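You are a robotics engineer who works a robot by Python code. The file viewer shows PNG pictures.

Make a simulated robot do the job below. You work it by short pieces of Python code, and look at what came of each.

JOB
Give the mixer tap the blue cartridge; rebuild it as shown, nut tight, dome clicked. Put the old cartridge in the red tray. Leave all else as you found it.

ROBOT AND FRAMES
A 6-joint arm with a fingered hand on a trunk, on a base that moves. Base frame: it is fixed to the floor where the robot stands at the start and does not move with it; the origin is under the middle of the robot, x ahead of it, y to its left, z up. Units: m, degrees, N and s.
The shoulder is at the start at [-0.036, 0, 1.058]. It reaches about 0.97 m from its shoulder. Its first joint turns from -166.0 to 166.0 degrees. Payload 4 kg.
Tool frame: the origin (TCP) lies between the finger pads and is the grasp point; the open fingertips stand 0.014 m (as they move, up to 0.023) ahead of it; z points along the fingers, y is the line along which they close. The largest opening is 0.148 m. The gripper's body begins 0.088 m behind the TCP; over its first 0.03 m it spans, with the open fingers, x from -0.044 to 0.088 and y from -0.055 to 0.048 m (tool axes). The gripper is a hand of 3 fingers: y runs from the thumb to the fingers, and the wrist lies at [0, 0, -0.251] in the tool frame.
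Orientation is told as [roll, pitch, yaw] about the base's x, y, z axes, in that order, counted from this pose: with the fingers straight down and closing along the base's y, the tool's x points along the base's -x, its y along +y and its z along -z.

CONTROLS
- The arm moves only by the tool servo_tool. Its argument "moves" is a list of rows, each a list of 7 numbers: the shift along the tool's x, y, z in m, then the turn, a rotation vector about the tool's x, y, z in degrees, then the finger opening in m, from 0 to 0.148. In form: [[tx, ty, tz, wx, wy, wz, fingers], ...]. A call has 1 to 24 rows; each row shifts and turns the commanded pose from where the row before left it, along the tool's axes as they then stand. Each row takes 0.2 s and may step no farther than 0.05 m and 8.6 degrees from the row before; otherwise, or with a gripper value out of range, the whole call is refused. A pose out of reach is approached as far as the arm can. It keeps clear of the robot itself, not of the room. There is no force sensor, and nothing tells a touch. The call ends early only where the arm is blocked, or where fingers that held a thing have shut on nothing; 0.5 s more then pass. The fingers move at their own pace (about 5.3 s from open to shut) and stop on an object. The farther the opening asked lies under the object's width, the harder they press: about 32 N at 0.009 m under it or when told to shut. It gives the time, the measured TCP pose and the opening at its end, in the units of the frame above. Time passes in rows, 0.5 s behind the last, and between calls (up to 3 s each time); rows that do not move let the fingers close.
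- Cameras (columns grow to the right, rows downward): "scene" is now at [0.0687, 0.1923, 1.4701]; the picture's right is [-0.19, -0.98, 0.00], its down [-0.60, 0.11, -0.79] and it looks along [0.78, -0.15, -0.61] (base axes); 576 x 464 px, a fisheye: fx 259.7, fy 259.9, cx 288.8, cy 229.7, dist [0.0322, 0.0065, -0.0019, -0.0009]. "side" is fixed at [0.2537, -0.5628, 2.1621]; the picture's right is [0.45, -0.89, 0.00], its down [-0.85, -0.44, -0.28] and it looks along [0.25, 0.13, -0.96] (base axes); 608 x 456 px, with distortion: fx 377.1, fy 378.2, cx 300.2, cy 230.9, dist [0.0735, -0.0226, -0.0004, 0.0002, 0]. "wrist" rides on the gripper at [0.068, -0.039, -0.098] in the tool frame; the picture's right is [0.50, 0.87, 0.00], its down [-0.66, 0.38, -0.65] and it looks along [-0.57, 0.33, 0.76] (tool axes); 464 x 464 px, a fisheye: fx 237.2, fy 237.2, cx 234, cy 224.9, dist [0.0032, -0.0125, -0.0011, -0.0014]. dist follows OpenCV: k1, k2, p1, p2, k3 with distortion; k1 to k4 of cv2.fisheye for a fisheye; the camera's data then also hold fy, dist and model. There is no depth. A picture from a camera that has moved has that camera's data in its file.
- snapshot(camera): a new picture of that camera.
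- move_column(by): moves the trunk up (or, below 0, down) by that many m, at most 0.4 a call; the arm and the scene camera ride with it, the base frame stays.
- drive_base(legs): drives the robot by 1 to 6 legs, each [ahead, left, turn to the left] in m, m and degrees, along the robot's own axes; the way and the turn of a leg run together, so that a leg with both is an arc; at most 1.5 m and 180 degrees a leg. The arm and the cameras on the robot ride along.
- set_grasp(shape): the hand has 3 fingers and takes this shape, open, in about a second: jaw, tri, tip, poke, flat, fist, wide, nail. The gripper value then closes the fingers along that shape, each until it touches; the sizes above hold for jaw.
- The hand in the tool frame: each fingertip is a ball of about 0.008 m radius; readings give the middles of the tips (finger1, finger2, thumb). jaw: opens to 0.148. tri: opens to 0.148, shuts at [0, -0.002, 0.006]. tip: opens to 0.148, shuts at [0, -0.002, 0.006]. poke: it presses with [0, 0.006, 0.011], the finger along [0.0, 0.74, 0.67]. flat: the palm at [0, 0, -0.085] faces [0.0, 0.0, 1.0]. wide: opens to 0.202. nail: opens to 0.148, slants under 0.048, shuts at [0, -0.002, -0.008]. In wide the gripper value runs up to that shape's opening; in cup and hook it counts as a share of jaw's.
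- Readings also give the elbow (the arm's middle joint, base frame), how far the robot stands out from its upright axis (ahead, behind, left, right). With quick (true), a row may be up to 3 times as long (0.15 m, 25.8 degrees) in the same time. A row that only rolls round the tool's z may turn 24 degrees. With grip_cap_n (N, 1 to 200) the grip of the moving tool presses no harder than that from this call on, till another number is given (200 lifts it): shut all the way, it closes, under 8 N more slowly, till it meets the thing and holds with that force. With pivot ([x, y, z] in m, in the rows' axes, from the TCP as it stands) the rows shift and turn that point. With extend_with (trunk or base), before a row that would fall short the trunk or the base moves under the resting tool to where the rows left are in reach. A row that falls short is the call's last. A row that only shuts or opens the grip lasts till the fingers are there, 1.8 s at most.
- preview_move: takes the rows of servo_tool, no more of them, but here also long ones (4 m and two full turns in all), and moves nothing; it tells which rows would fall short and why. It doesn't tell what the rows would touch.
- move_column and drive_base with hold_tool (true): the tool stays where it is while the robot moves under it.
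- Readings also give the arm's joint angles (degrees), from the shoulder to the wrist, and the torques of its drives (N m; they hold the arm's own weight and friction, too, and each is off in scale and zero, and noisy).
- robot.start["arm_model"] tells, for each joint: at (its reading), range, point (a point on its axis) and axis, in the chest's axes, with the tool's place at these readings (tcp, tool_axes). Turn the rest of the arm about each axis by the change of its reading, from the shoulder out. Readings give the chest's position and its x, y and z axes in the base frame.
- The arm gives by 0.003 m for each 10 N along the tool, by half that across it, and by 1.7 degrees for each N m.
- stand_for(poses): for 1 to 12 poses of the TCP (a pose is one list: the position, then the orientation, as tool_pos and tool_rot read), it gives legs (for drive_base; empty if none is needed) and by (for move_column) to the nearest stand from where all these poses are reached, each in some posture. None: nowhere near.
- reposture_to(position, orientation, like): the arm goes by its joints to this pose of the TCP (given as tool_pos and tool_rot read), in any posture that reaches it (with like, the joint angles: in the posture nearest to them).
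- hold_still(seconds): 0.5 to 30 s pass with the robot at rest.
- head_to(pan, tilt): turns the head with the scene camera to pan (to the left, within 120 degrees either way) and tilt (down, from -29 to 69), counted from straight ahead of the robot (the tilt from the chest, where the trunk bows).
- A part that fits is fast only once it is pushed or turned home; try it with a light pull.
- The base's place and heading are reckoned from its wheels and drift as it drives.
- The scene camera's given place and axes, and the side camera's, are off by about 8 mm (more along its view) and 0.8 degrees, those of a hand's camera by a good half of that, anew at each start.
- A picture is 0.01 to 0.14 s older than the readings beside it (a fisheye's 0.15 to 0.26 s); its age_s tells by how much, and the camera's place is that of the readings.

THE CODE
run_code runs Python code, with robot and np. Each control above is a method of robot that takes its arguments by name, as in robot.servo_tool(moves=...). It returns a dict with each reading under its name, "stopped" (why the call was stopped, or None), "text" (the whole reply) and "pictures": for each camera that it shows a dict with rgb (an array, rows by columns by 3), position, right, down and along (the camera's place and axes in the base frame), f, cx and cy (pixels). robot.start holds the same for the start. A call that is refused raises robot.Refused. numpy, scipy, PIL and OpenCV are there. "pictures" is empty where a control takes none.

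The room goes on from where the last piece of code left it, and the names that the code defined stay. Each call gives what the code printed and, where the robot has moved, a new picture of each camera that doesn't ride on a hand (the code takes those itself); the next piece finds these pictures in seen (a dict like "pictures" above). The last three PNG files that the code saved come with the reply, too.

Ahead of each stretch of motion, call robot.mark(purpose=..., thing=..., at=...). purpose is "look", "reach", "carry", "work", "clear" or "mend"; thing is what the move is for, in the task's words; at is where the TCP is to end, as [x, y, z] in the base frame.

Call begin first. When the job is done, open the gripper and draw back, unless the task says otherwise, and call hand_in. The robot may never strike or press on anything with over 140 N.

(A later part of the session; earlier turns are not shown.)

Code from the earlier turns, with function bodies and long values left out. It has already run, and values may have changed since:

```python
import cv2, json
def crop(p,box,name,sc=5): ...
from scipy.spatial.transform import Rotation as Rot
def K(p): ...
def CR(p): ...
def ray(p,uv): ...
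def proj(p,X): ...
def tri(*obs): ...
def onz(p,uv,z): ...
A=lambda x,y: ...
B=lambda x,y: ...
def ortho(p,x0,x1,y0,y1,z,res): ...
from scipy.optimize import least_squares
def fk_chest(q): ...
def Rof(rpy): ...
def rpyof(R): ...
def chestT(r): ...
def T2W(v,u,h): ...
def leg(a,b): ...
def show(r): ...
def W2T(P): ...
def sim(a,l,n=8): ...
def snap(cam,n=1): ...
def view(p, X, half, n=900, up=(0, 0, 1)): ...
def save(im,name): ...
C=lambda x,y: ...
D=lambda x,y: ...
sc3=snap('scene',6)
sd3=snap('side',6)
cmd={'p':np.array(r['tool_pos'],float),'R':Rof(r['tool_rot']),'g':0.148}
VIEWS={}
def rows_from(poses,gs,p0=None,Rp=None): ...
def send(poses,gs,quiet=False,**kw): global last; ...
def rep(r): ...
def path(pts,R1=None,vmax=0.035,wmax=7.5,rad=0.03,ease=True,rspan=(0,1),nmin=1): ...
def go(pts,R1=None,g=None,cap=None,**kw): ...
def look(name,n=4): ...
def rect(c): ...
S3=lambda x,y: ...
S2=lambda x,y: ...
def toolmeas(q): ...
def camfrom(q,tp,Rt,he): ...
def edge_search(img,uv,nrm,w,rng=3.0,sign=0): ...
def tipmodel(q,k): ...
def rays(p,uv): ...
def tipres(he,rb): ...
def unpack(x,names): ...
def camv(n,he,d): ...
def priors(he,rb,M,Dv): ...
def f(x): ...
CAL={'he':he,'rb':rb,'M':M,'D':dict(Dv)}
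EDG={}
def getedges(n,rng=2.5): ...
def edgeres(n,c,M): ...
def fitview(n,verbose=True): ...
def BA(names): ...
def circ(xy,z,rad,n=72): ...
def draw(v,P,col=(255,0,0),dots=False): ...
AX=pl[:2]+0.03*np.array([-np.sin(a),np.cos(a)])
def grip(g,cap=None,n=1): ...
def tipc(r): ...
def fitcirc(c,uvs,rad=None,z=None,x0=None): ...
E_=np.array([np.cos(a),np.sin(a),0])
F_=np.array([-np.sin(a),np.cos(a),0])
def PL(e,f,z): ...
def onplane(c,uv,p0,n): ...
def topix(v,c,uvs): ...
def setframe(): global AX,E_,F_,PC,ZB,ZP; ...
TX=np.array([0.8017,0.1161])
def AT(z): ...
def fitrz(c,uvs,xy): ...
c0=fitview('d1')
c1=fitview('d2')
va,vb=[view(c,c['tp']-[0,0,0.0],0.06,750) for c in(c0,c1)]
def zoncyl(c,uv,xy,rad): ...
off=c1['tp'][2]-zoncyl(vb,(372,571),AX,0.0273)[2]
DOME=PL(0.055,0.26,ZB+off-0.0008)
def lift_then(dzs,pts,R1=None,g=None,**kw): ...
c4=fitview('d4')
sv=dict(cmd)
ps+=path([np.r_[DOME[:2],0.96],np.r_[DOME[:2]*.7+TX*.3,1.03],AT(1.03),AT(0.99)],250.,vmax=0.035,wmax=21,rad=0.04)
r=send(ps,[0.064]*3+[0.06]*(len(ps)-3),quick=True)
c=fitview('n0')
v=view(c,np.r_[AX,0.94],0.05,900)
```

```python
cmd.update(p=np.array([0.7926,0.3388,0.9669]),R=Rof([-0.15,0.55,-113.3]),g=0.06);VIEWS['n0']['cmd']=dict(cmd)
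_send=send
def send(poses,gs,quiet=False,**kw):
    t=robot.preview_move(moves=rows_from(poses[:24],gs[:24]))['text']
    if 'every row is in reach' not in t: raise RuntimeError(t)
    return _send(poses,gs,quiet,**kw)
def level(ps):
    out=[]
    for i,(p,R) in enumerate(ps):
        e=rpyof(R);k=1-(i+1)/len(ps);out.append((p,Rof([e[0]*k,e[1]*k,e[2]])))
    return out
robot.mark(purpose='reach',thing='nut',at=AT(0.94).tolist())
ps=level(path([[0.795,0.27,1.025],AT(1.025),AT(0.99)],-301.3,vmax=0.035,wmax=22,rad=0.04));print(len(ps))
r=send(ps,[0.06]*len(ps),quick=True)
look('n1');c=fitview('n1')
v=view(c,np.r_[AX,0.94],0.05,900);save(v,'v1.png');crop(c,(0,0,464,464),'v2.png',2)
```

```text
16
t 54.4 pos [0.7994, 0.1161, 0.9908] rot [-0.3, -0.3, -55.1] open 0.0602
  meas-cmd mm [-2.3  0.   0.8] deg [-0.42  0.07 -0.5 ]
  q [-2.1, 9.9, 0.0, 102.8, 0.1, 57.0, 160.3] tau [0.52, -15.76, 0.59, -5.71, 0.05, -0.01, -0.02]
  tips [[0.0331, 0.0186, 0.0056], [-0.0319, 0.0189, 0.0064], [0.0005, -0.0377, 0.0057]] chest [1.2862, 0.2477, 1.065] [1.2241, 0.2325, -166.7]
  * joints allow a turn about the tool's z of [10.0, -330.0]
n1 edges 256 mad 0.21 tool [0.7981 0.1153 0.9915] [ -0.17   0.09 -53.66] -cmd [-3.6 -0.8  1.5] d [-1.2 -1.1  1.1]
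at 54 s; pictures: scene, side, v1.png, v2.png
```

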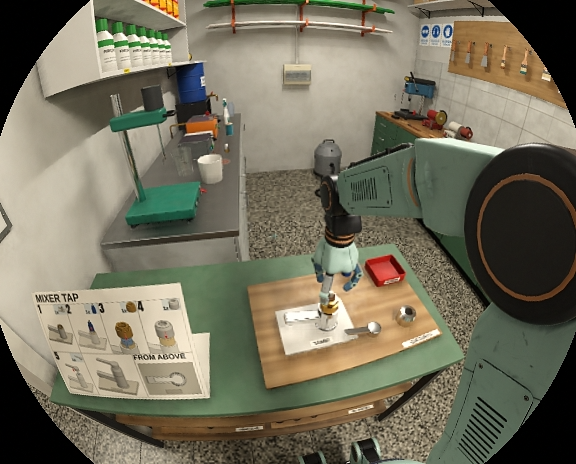

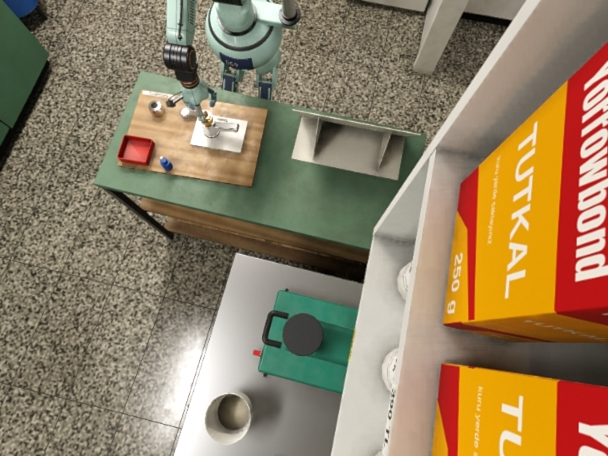

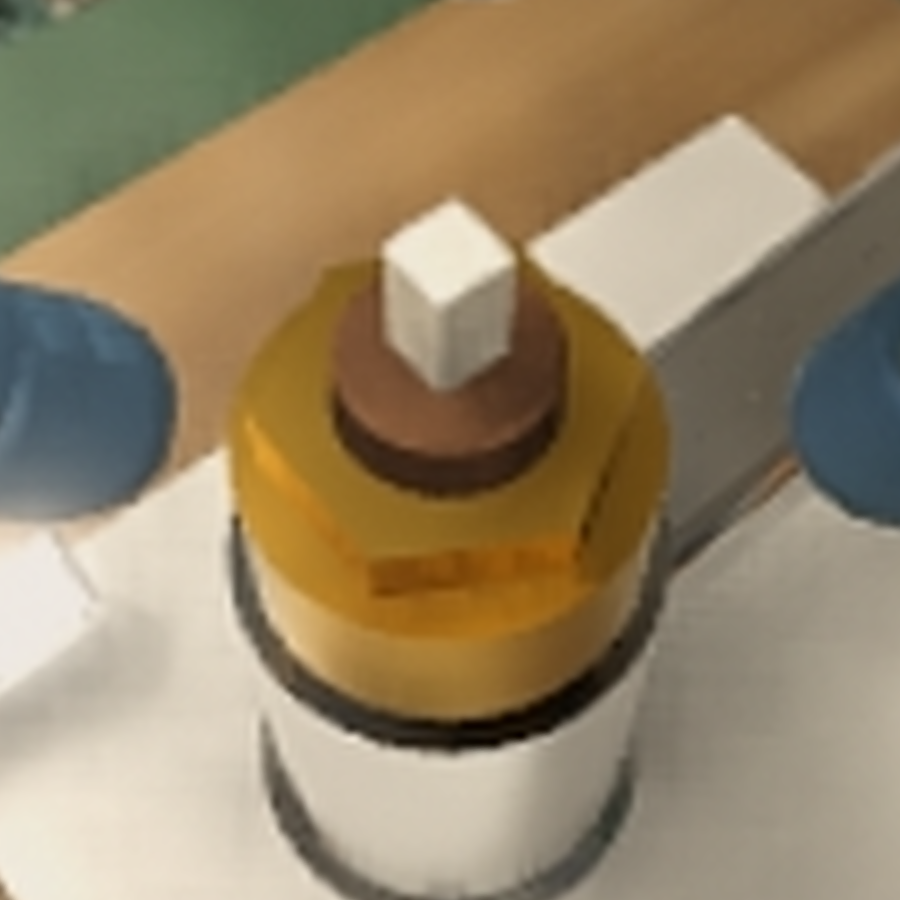

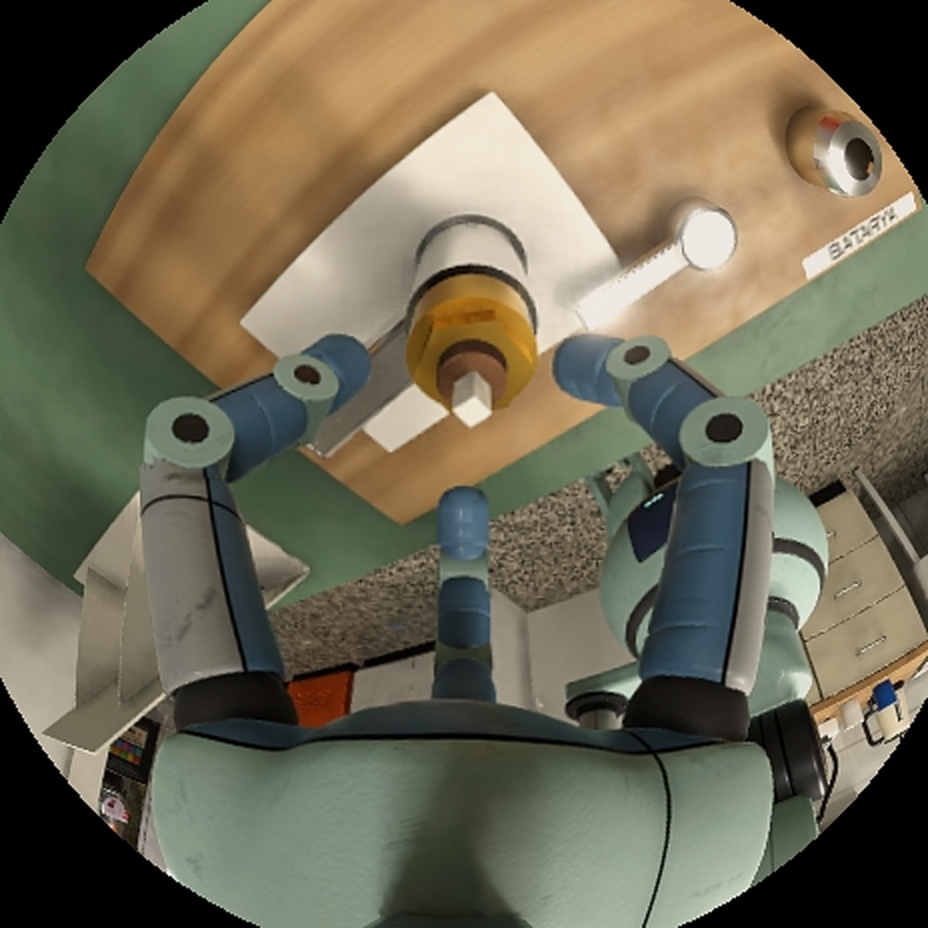

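```python
old=VIEWS['n1'];look('n1b',6);q=VIEWS['n1b']
print(old['position'],q['position'],old['right'],q['right'],q['age_s'],np.abs(old['rgb'].astype(float)-q['rgb']).mean())
c=fitview('n1b')
BA(['w3','a1','a2','a3','l2','d0','d3','n0','n1b']);setframe()
c=fitview('n1b');im=cv2.resize(c['rgb'],None,fx=2,fy=2,interpolation=cv2.INTER_CUBIC)
e=edgeres('n1b',c,CAL['M']);pts=np.concatenate([x[2] for x in EDG['n1b']])
for u,x in zip(pts,e): cv2.circle(im,(int(u[0]*2+1),int(u[1]*2+1)),2,(255,0,0) if abs(x)>0.4 else (0,0,255),-1)
save(im,'v2.png')
```

```text
[0.7285 0.1506 1.0873] [0.7285 0.1506 1.0873] [ 0.4236  0.9058 -0.0085] [ 0.4236  0.9058 -0.0085] 0.2 1.9648669738406659
n1b edges 256 mad 0.21 tool [0.7981 0.1153 0.9915] [ -0.18   0.1  -53.66] -cmd [-3.6 -0.8  1.5] d [-1.2 -1.1  1.1]
cost 181.39464809673473 [ 5.95 -1.86 -5.38] [-0.27 -0.19 -0.07]
plate [ 0.8101  0.0883 15.3604  0.0697  0.0995  0.8421]
board [ 0.7585  0.1714 15.9261  0.1691  0.2588  0.8282]
w3 edges 206 mad 0.07 tool [0.8715 0.4273 1.1395] [   0.03   -0.08 -166.72] -cmd [ 1.6 -0.  -0.4] d [ 2.  -0.6 -0.2]
a1 edges 286 mad 0.07 tool [0.8227 0.2323 1.0862] [  -0.05   -0.14 -165.36] -cmd [0.7 2.3 1.2] d [ 0.5  1.5 -0.6]
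a2 edges 239 mad 0.07 tool [0.797  0.1196 1.0206] [  -0.19   -0.03 -164.91] -cmd [-0.   1.6  0.6] d [0.1 0.8 0.3]
a3 edges 227 mad 0.07 tool [0.8017 0.1161 0.9764] [  -0.05   -0.08 -164.85] -cmd [ 0.3  0.6 -1.1] d [ 0.5  0.  -1.6]
l2 edges 179 mad 0.08 tool [0.8244 0.2478 0.8632] [  -0.03   -0.08 -164.89] -cmd [-0.8  0.6  1.2] d [-1.3  0.1  0.1]
d0 edges 238 mad 0.07 tool [0.8025 0.1172 0.9851] [  -0.1    -0.   -164.85] -cmd [0.8 1.1 0.1] d [-0.1 -0.3  0. ]
d3 edges 160 mad 0.07 tool [0.7925 0.3518 0.8541] [  -0.03    0.02 -164.87] -cmd [-0.5 -0.7  1.3] d [-1.2  0.1  0.1]
n0 edges 312 mad 0.08 tool [0.793  0.339  0.9672] [  -0.28    0.43 -113.61] -cmd [0.4 0.2 0.3] d [ 0.1 -0.   0.1]
n1b edges 254 mad 0.07 tool [0.7988 0.1155 0.9915] [ -0.07  -0.03 -53.68] -cmd [-2.9 -0.6  1.5] d [-0.5 -0.9  1.1]
AX [0.8022 0.1172] ZB 0.8282 ZP 0.8421
n1b edges 254 mad 0.07 tool [0.7988 0.1155 0.9915] [ -0.07  -0.02 -53.68] -cmd [-2.9 -0.6  1.5] d [-0.5 -0.9  1.1]
at 54 s; pictures: v2.png
```

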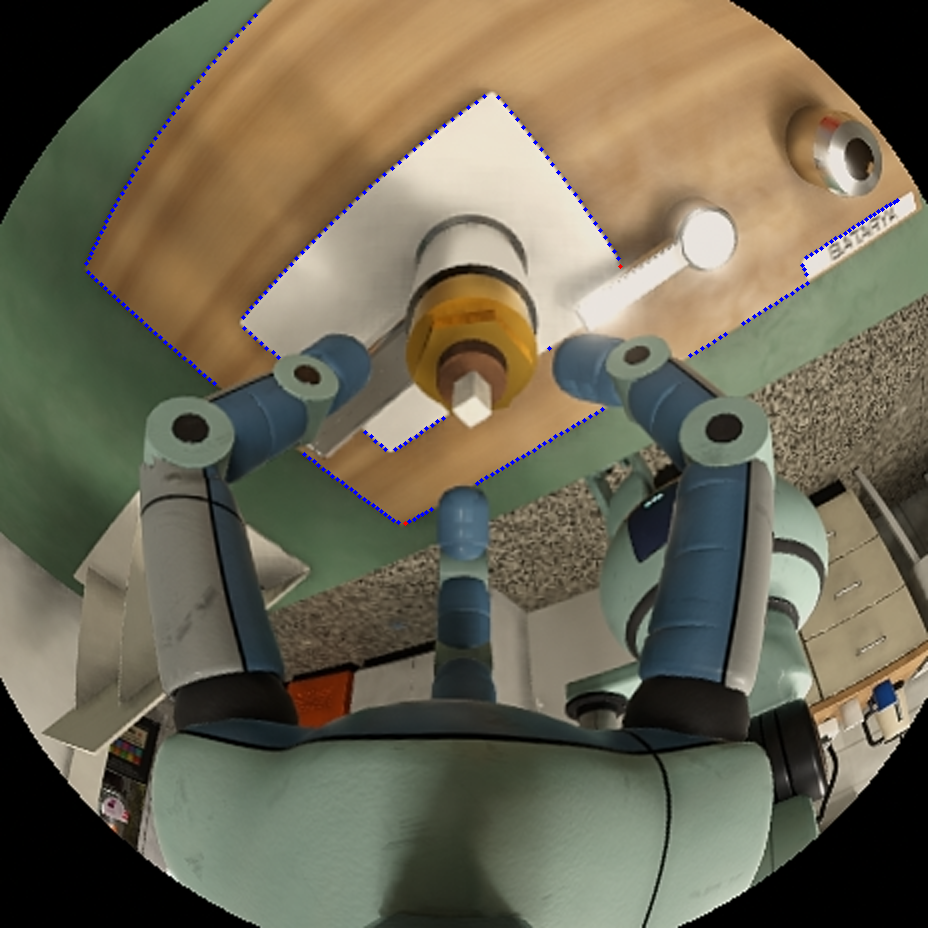

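```python
cold=camv('n1',np.r_[np.array([6.18,-1.66,-5.13])/1000,np.radians([-0.22,-0.32,-0.05])],CAL['D']['n1'])
tp_=lambda L:topix(v,cold,L)
hexp=tp_([(365,560),(580,532),(643,370),(243,415),(325,266)])
x,e=fitrz(c,hexp,AX);print('hex',x,e)
P=np.array([onz(c,u,x[1]) for u in hexp]);print(np.degrees(np.arctan2(P[:,1]-AX[1],P[:,0]-AX[0])).round(1)%60)
print('sleeve top',fitrz(c,tp_([(226,440),(672,440),(450,640),(300,590),(605,588)]),AX))
print('sleeve bot',zoncyl(c,tp_([(450,720)])[0],AX,0.024),'body',zoncyl(c,tp_([(450,750)])[0],AX,0.027))
print('neck top',fitrz(c,tp_([(333,358),(567,358),(450,460),(368,432),(533,432)]),AX))
print('stem',[onz(c,u,0.9765) for u in tp_([(453,197),(516,258),(441,305),(382,245)])])
ca1=fitview('a1',False)
print('spout tip',tri((ca1,S3(988,677)),(c,S2(305,437))),tri((ca1,S3(1015,645)),(c,S2(322,457))))
vv=view(c,np.r_[AX,0.92],0.13,1000)
for z in(0.90,0.91,0.92): draw(vv,[np.r_[AX,z]-0.015*E_-t*F_ for t in np.linspace(0.02,0.11,10)],(255,0,255),True)
save(vv,'v1.png')
```

```text
hex [0.021  0.9524] [-0.1 -0.  -0.2  0.3 -0. ]
[14.3 15.9 14.4 14.1 16.2]
sleeve top (array([0.0243, 0.9438]), array([-0.2,  0.2, -0.1, -0.2,  0.4]))
sleeve bot [0.78   0.1264 0.9195] body [0.7773 0.1276 0.9178]
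neck top (array([0.0118, 0.9591]), array([-0.4,  0.3, -0. , -0.3,  0.3]))
stem [array([0.808 , 0.114 , 0.9765]), array([0.7993, 0.1115, 0.9765]), array([0.7972, 0.1198, 0.9765]), array([0.8055, 0.1222, 0.9765])]
spout tip (array([0.8224, 0.0172, 0.9192]), array([0.0013, 0.0013])) (array([0.8434, 0.0115, 0.9075]), array([0.0009, 0.0009]))
at 54 s; pictures: v1.png
```

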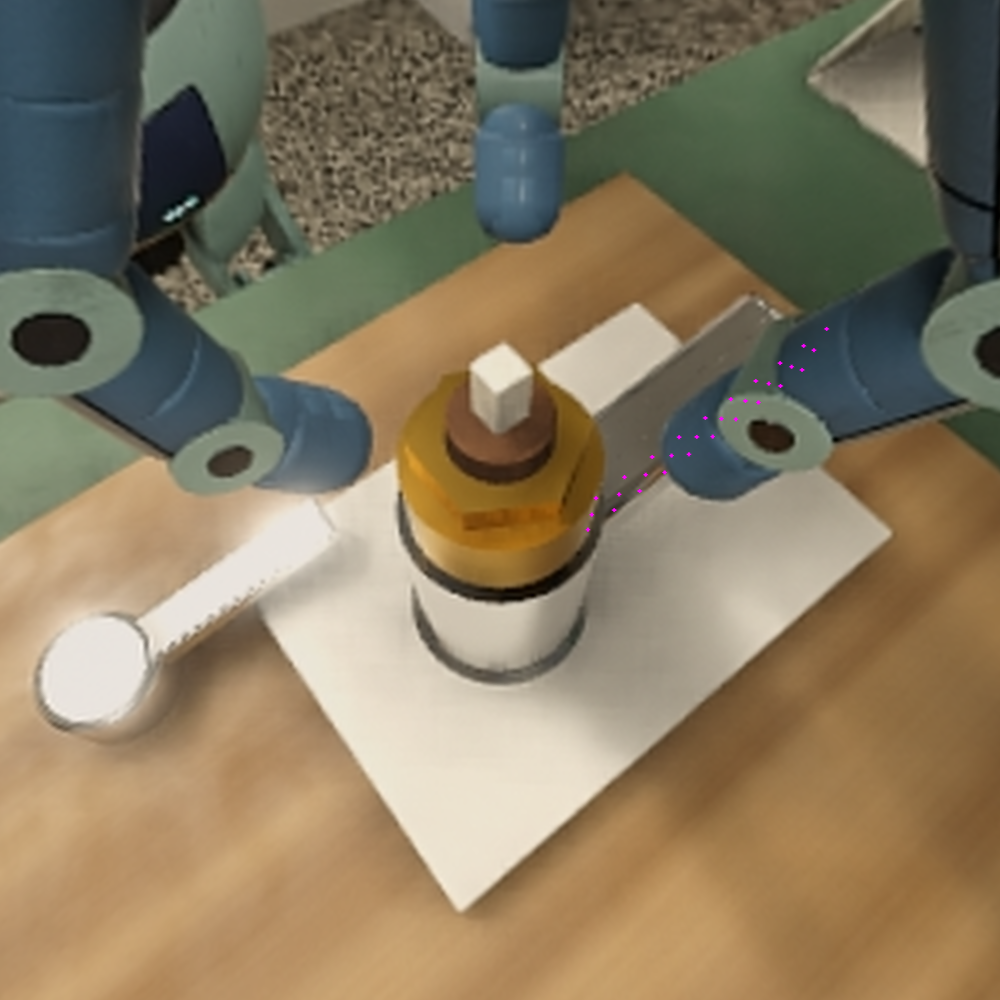

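```python
cmd['p']=np.array([0.7991,0.1158,0.9905]);TX=AX.copy()
r=go([AT(0.972),AT(0.9405)],g=0.056,vmax=0.018,rad=0.01)
r=grip(0.034);print(tipc(r))
look('n2');c0=fitview('n2')
robot.mark(purpose='work',thing='nut: unscrew it',at=AT(0.945).tolist())
def turn(degs,dz=0,g=None,**kw):
    # list of steps about base z (+ = anticlockwise seen from above)
    cs=np.cumsum(degs);ps=[(cmd['p']+[0,0,dz*a/cs[-1]],Rot.from_rotvec([0,0,a],degrees=True).as_matrix()@cmd['R']) for a in cs]
    return send(ps,[cmd['g'] if g is None else g]*len(ps),**kw)
r=turn([3,5,7,8,8,8,6]);print(tipc(r))
look('n3');c1=fitview('n3')
va,vb=[view(c,c['tp']-[0,0,0.0],0.06,750) for c in(c0,c1)]
save(np.hstack([va['rgb'],vb['rgb']]),'v1.png')
```

```text
t 55.4 pos [0.8018, 0.1159, 0.9412] rot [-0.3, -0.3, -54.8] open 0.0556
  meas-cmd mm [-0.4 -1.3  0.7] deg [-0.42  0.07 -0.2 ]
  q [-2.1, 13.3, 0.0, 106.9, 0.2, 49.6, 160.1] tau [0.61, -16.09, 0.46, -5.95, 0.03, -0.03, -0.04]
  tips [[0.0306, 0.0175, 0.0061], [-0.0309, 0.0182, 0.0053], [-0.0004, -0.0364, 0.0052]] chest [1.2862, 0.2476, 1.065] [1.224, 0.2325, -166.7]
  * joints allow a turn about the tool's z of [10.0, -330.0]
t 56.5 pos [0.8017, 0.1156, 0.9408] rot [-0.3, -0.3, -54.7] open 0.0429
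  meas-cmd mm [-0.5 -1.6  0.3] deg [-0.42  0.07 -0.1 ]
  q [-2.2, 13.3, 0.0, 106.9, 0.1, 49.5, 160.1] tau [0.56, -16.3, 0.82, -6.69, -0.14, 0.3, 0.04]
  tips [[0.0252, 0.0155, 0.006], [-0.0239, 0.0147, 0.0047], [0.0003, -0.0279, 0.0046]] chest [1.2861, 0.2475, 1.065] [1.224, 0.2325, -166.7]
  * joints allow a turn about the tool's z of [10.0, -330.0]
(array([0.9, 0.6]), np.float64(28.5))
n2 edges 224 mad 0.07 tool [0.8016 0.1156 0.9406] [ -0.31  -0.44 -54.82] -cmd [-0.6 -1.6  0.1] d [-0.9 -0.  -0.3]
t 58.3 pos [0.8032, 0.1161, 0.9416] rot [-0.3, -0.2, -10.0] open 0.0429
  meas-cmd mm [ 1.  -1.1  1.1] deg [-0.33 -0.15 -0.4 ]
  q [-2.0, 13.4, 0.0, 106.9, 0.2, 49.7, 115.0] tau [2.06, -15.76, 0.66, -6.93, -0.82, -0.77, -0.03]
  tips [[0.0254, 0.0142, 0.0049], [-0.0235, 0.0127, 0.0045], [0.0003, -0.0279, 0.0046]] chest [1.2866, 0.2492, 1.0636] [1.2241, 0.2325, -166.7]
  * joints allow a turn about the tool's z of [50.0, -280.0]
(array([ 1.4, -0. ]), np.float64(27.9))
n3 edges 155 mad 0.09 tool [0.8031 0.1164 0.9403] [ -0.52  -0.21 -13.05] -cmd [ 0.9 -0.8 -0.2] d [-0. -0. -1.]
at 58 s; pictures: scene, side, v1.png
```

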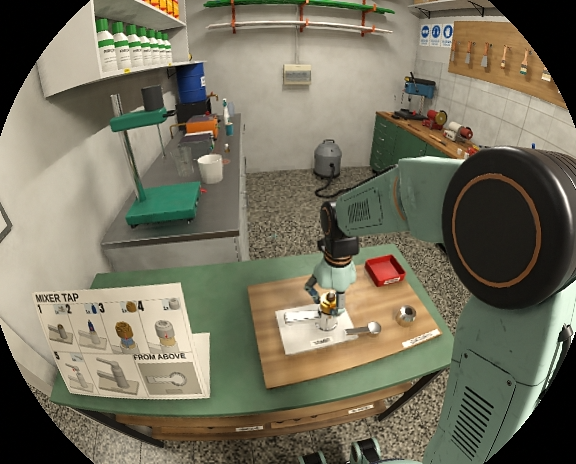

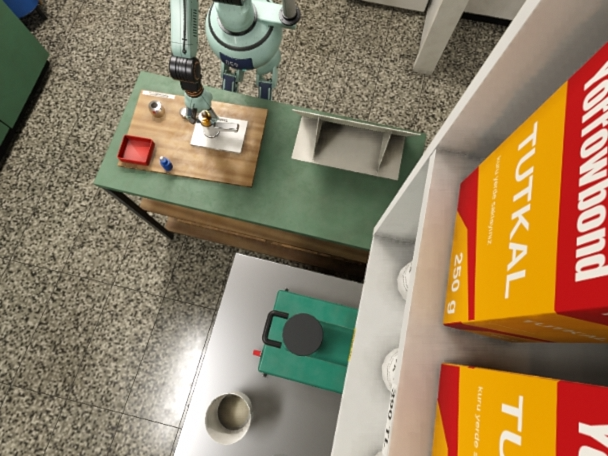

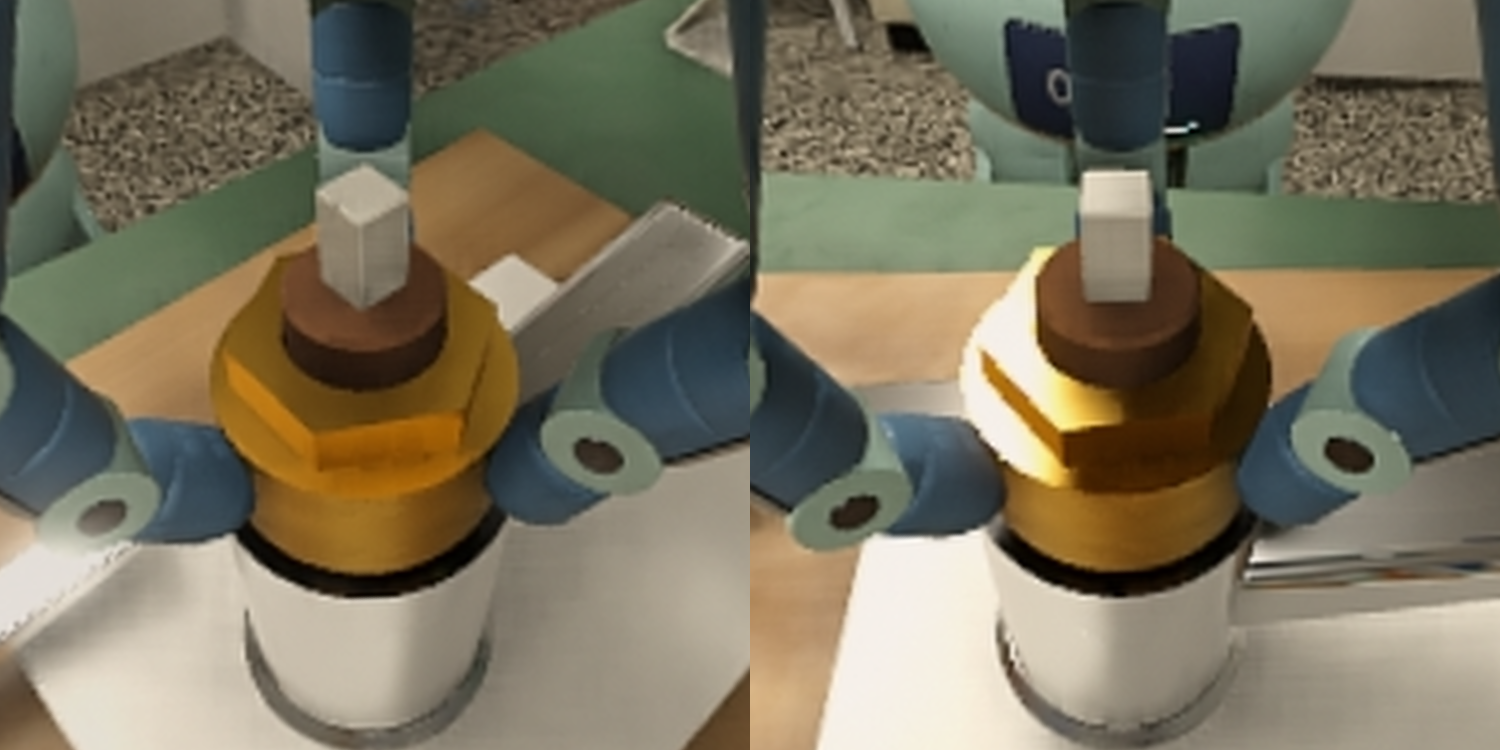

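```python
def overlay(n,c,name):
    im=cv2.resize(c['rgb'],None,fx=3,fy=3,interpolation=cv2.INTER_CUBIC)
    for k in('plate','board','lab2'):
        cs=rect(CAL['M'][k])
        for i in range(4):
            P=cs[i]+np.linspace(0,1,30)[:,None]*(cs[(i+1)%4]-cs[i])
            for u in proj(c,P): cv2.circle(im,(int(u[0]*3+1.5),int(u[1]*3+1.5)),1,(255,0,0),-1)
    save(im,name)
look('n3b');c=fitview('n3b');print([(k,i,len(e)) for k,i,e in EDG['n3b']]);overlay('n3b',c,'v2.png')
sd=snap('side',6);sc=snap('scene',6)
save(np.vstack([np.hstack([view(p,[0.81,0.09,0.84],0.16,600)['rgb'] for p in pp]) for pp in((sd3,sd),(sc3,sc))]),'v1.png')
```

```text
n3b edges 155 mad 0.09 tool [0.8031 0.1164 0.9403] [ -0.52  -0.21 -13.05] -cmd [ 0.9 -0.8 -0.2] d [-0.1 -0.  -1. ]
[('plate', 0, 18), ('plate', 2, 15), ('board', 0, 23), ('board', 2, 39), ('board', 3, 40), ('lab2', 1, 20)]
at 58 s; pictures: v2.png, v1.png
```

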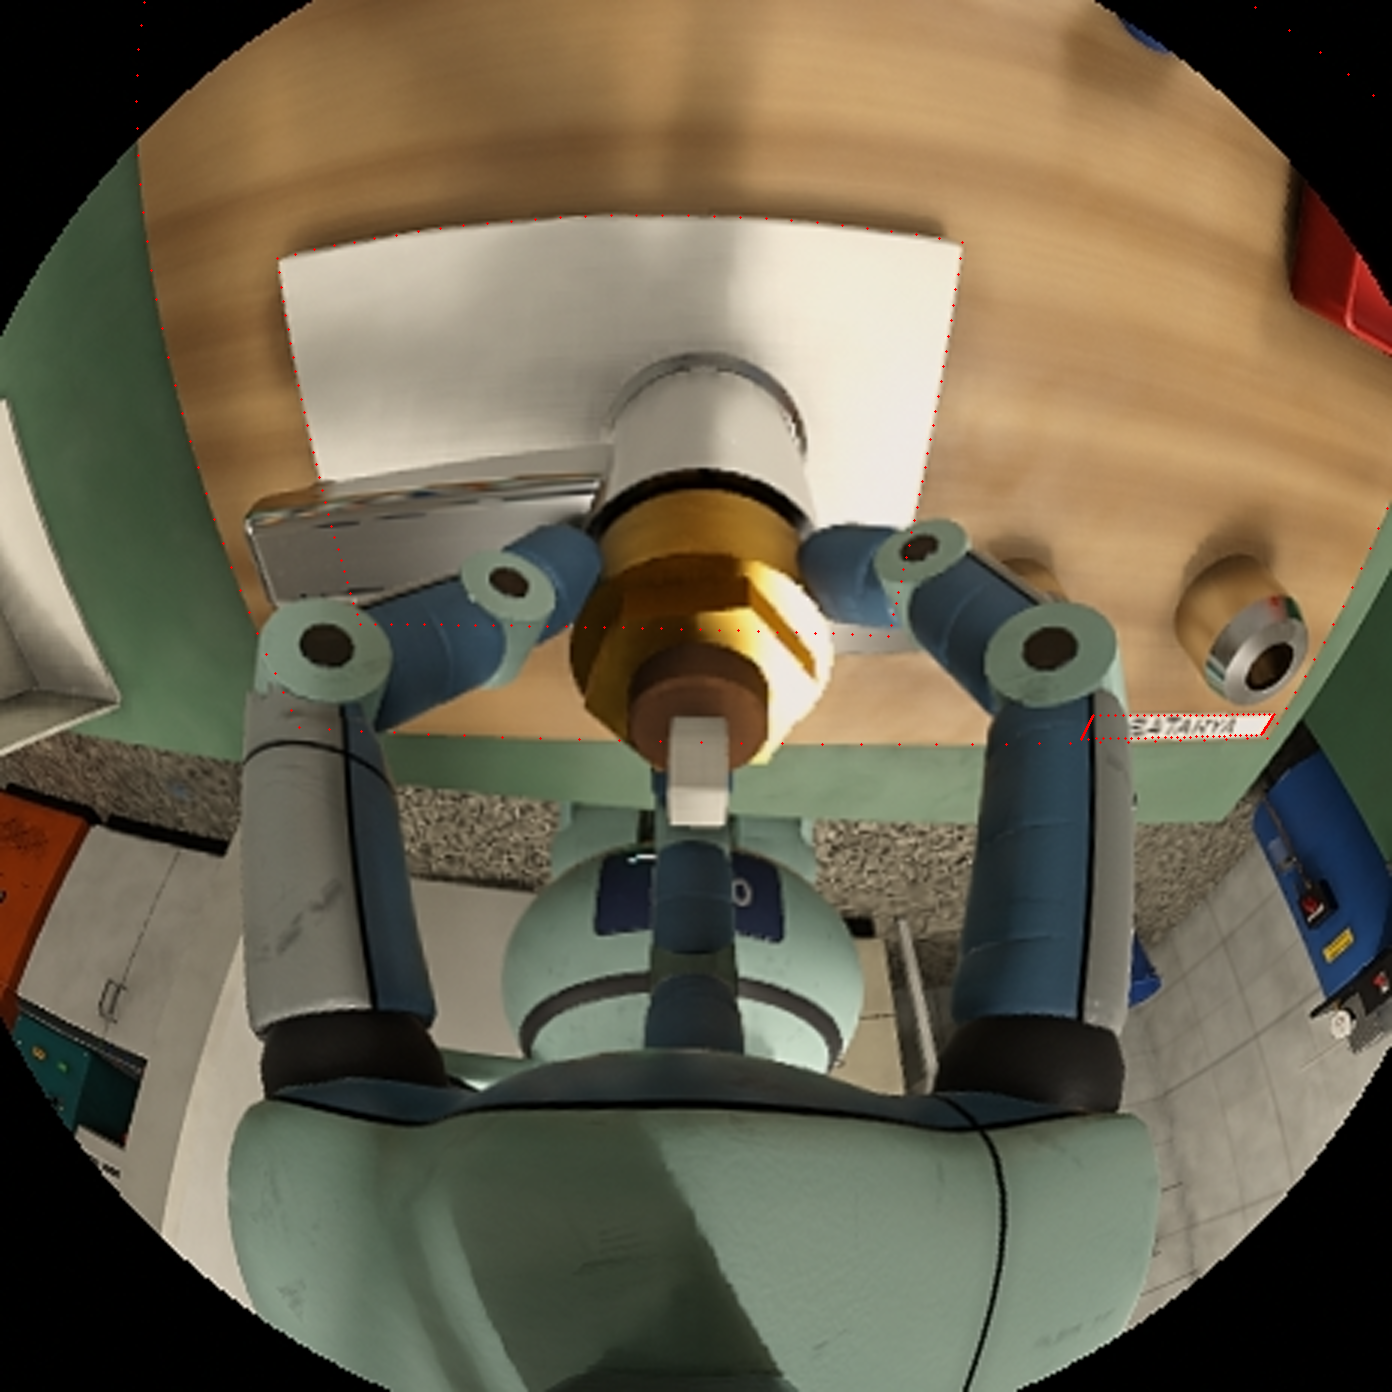

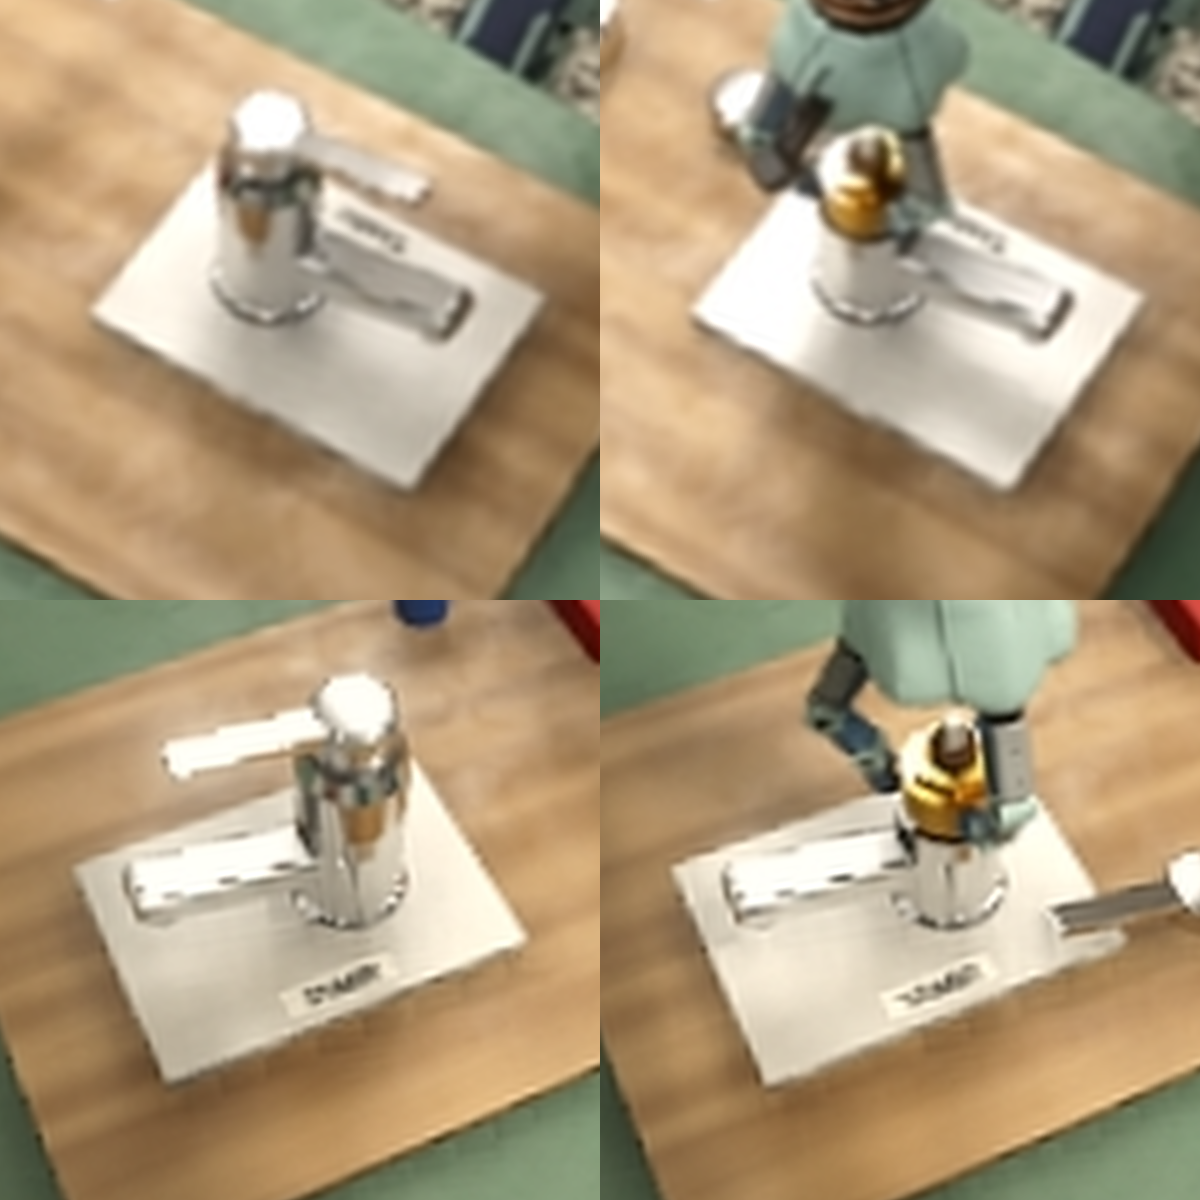

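```python
def screw(total,ztarget,step=22,yaw0=None,settle=True,**kw):
    n=int(np.ceil(abs(total)/step+1.0));w=np.ones(n)
    if n>=3: w[0]=w[-1]=0.5
    f=np.cumsum(w)/w.sum();y0=rpyof(cmd['R'])[2];z0=cmd['p'][2]
    ps=[(AT(z0+(ztarget-z0)*x),Rof([0,0,y0+total*x])) for x in f]
    if settle: ps.append(ps[-1])
    return send(ps,[cmd['g']]*len(ps),quick=step>8.5,**kw)
cmd['p']=cmd['p']+[-0.0002,-0.0013,0];cmd['R']=Rot.from_rotvec([-0.42,0,0],degrees=True).as_matrix()@cmd['R']
r=screw(280,0.9435);print(tipc(r))
look('n4');c1=fitview('n4')
va,vb=[view(c,c['tp']-[0,0,0.0],0.045,750) for c in(c0,c1)]
save(np.hstack([va['rgb'],vb['rgb']]),'v1.png')
```

```text
t 61.5 pos [0.8026, 0.1165, 0.9433] rot [-0.4, -0.2, -89.9] open 0.0432
  meas-cmd mm [ 0.4 -0.7 -0.2] deg [-0.2  0.4 -0.3]
  q [-2.2, 13.0, 0.0, 107.1, -0.4, 49.4, -164.4] tau [4.05, -17.52, 0.54, -4.95, -1.42, 1.48, -0.09]
  tips [[0.0248, 0.0146, 0.0046], [-0.0235, 0.0127, 0.0045], [0.0003, -0.0279, 0.0046]] chest [1.286, 0.2476, 1.0641] [1.2241, 0.2325, -166.7]
  * joints allow a turn about the tool's z of [330.0, 0.0]
(array([ 1.2, -0.1]), np.float64(27.8))
n4 edges 202 mad 0.1 tool [0.8013 0.1163 0.9418] [ -0.26  -0.13 -95.44] -cmd [-0.8 -0.9 -1.7] d [-0.8 -0.1 -1.4]
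at 61 s; pictures: scene, side, v1.png
```

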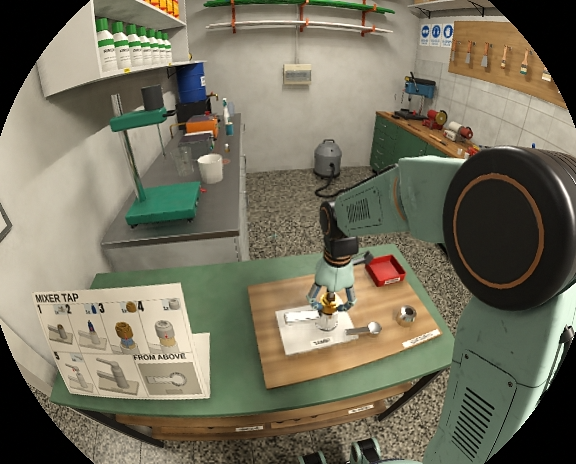

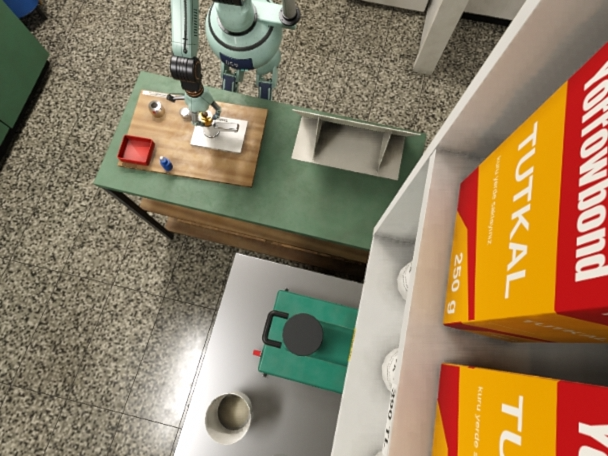

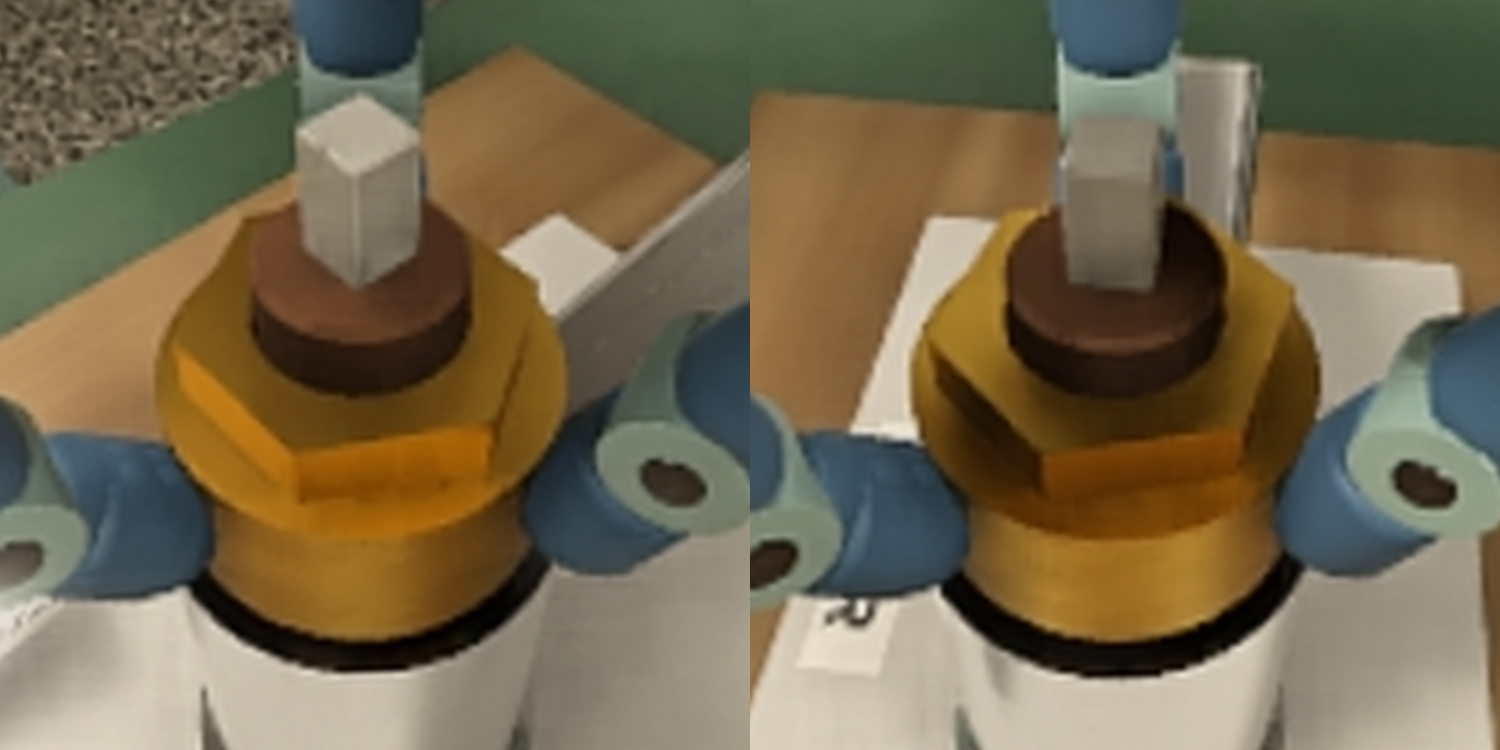

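```python
r=go([AT(0.947)],vmax=0.002);print(tipc(r))
look('n5');c2=fitview('n5')
va,vb=[view(c,c['tp']-[0,0,0.0],0.045,750) for c in(c1,c2)]
save(np.hstack([va['rgb'],vb['rgb']]),'v1.png')
```

```text
t 62.1 pos [0.8025, 0.1164, 0.9436] rot [-0.2, -0.1, -90.1] open 0.0431
  meas-cmd mm [ 0.3 -0.8 -3.4] deg [-0.1  0.2 -0.5]
  q [-2.2, 13.0, 0.0, 107.0, -0.4, 49.6, -164.3] tau [2.19, -19.6, 0.25, -7.37, -1.2, 1.18, -0.07]
  tips [[0.0248, 0.0146, 0.0046], [-0.0235, 0.0127, 0.0045], [0.0003, -0.0279, 0.0046]] chest [1.286, 0.2477, 1.0641] [1.2241, 0.2325, -166.7]
  * joints allow a turn about the tool's z of [330.0, 0.0]
(array([ 1.2, -0.1]), np.float64(27.8))
n5 edges 193 mad 0.07 tool [0.8014 0.1165 0.9422] [ -0.25  -0.19 -89.91] -cmd [-0.8 -0.8 -4.8] d [-0.7  0.1 -1.4]
at 62 s; pictures: scene, side, v1.png
```

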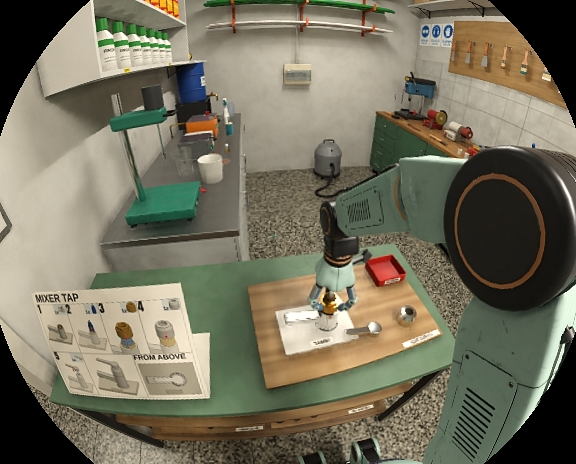

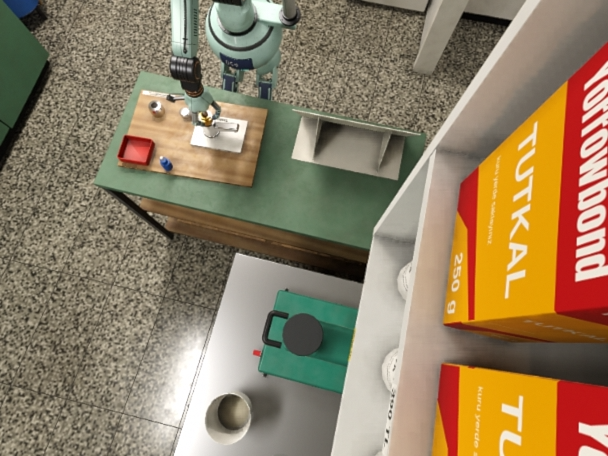

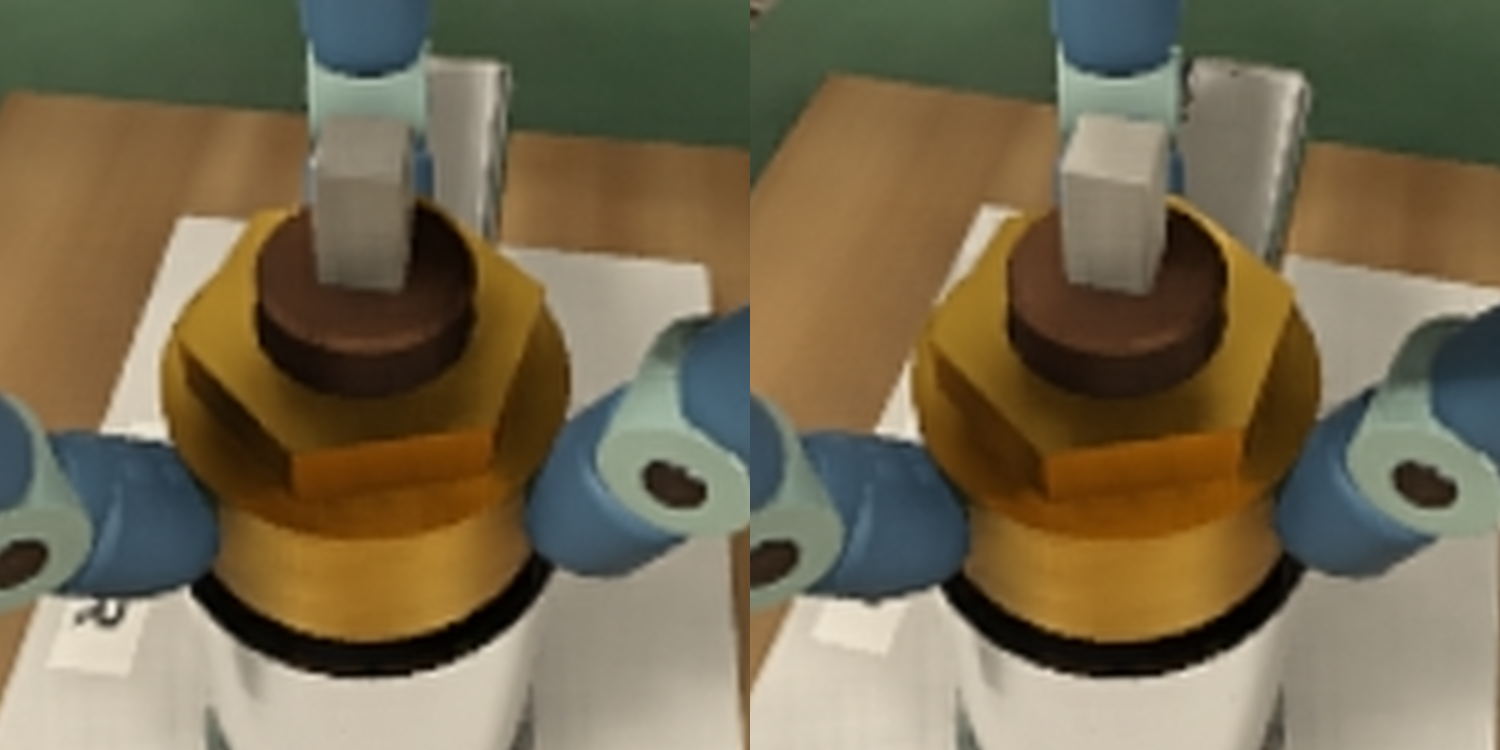

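```python
def screw(total,ztarget,step=22,off=(0,0),tail=True,**kw):
    n=int(np.ceil(abs(total)/step+1.0));w=np.ones(n)
    if n>=3: w[0]=w[-1]=0.5
    if tail: w=np.r_[w,0.06]
    f=np.cumsum(w)/w.sum();y0=rpyof(cmd['R'])[2];z0=cmd['p'][2];ps=[]
    for x in f:
        R=Rof([0,0,y0+total*x]);ps.append((AT(z0+(ztarget-z0)*x)-R@np.r_[off,0],R))
    return send(ps,[cmd['g']]*len(ps),quick=step>8.5,**kw)
r=send([(AT(0.9425),cmd['R'])]*2,[0.056]*2,quiet=True)
r=screw(-325,0.9425,tail=False,quiet=True)
r=grip(0.034);print(tipc(r))
look('n6');c0=fitview('n6')
off=(c0['Rt'].T@(AT(c0['tp'][2])-cmd['p']))[:2]
r=screw(200,0.9465);print(tipc(r))
look('n7');c1=fitview('n7')
va,vb=[view(c,c['tp']-[0,0,0.0],0.045,750) for c in(c0,c1)]
save(np.hstack([va['rgb'],vb['rgb']]),'v1.png')
```

```text
t 67.7 pos [0.8032, 0.1194, 0.9417] rot [0.1, 0.2, -55.2] open 0.0468
  meas-cmd mm [ 1.   2.2 -0.8] deg [ 0.22  0.03 -0.6 ]
  q [-2.2, 13.1, 0.0, 107.0, -0.7, 49.9, 161.1] tau [0.16, -15.45, 0.62, -5.85, -0.2, 0.3, -0.01]
  tips [[0.0238, 0.0123, 0.0045], [-0.0248, 0.0139, 0.0045], [0.0, -0.0302, 0.0049]] chest [1.2867, 0.249, 1.0636] [1.224, 0.2325, -166.7]
  * joints allow a turn about the tool's z of [10.0, -330.0]
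(array([-1. , -1.7]), np.float64(28.5))
n6 edges 224 mad 0.08 tool [0.8024 0.1184 0.9423] [  0.09   0.12 -55.19] -cmd [ 0.3  1.2 -0.2] d [-0.7 -0.4  0.4]
t 70.4 pos [0.8016, 0.1176, 0.9438] rot [0.1, 0.0, 144.8] open 0.0461
  meas-cmd mm [-0.6  0.4 -2.7] deg [-0.08  0.06 -0.6 ]
  q [-2.2, 13.0, 0.0, 106.9, -0.3, 49.9, -39.3] tau [1.22, -19.23, 0.21, -6.75, -0.53, 0.89, -0.11]
  tips [[0.0236, 0.014, 0.0049], [-0.0248, 0.0139, 0.0045], [-0.0003, -0.0295, 0.0038]] chest [1.2851, 0.248, 1.0648] [1.2241, 0.2325, -166.7]
  * joints allow a turn about the tool's z of [210.0, -130.0]
(array([-0.6, -1. ]), np.float64(28.5))
n7 edges 279 mad 0.14 tool [0.8029 0.1167 0.9431] [  0.12  -0.05 142.94] -cmd [ 0.7 -0.6 -3.4] d [ 0.7 -0.4 -0.9]
at 70 s; pictures: scene, side, v1.png
```

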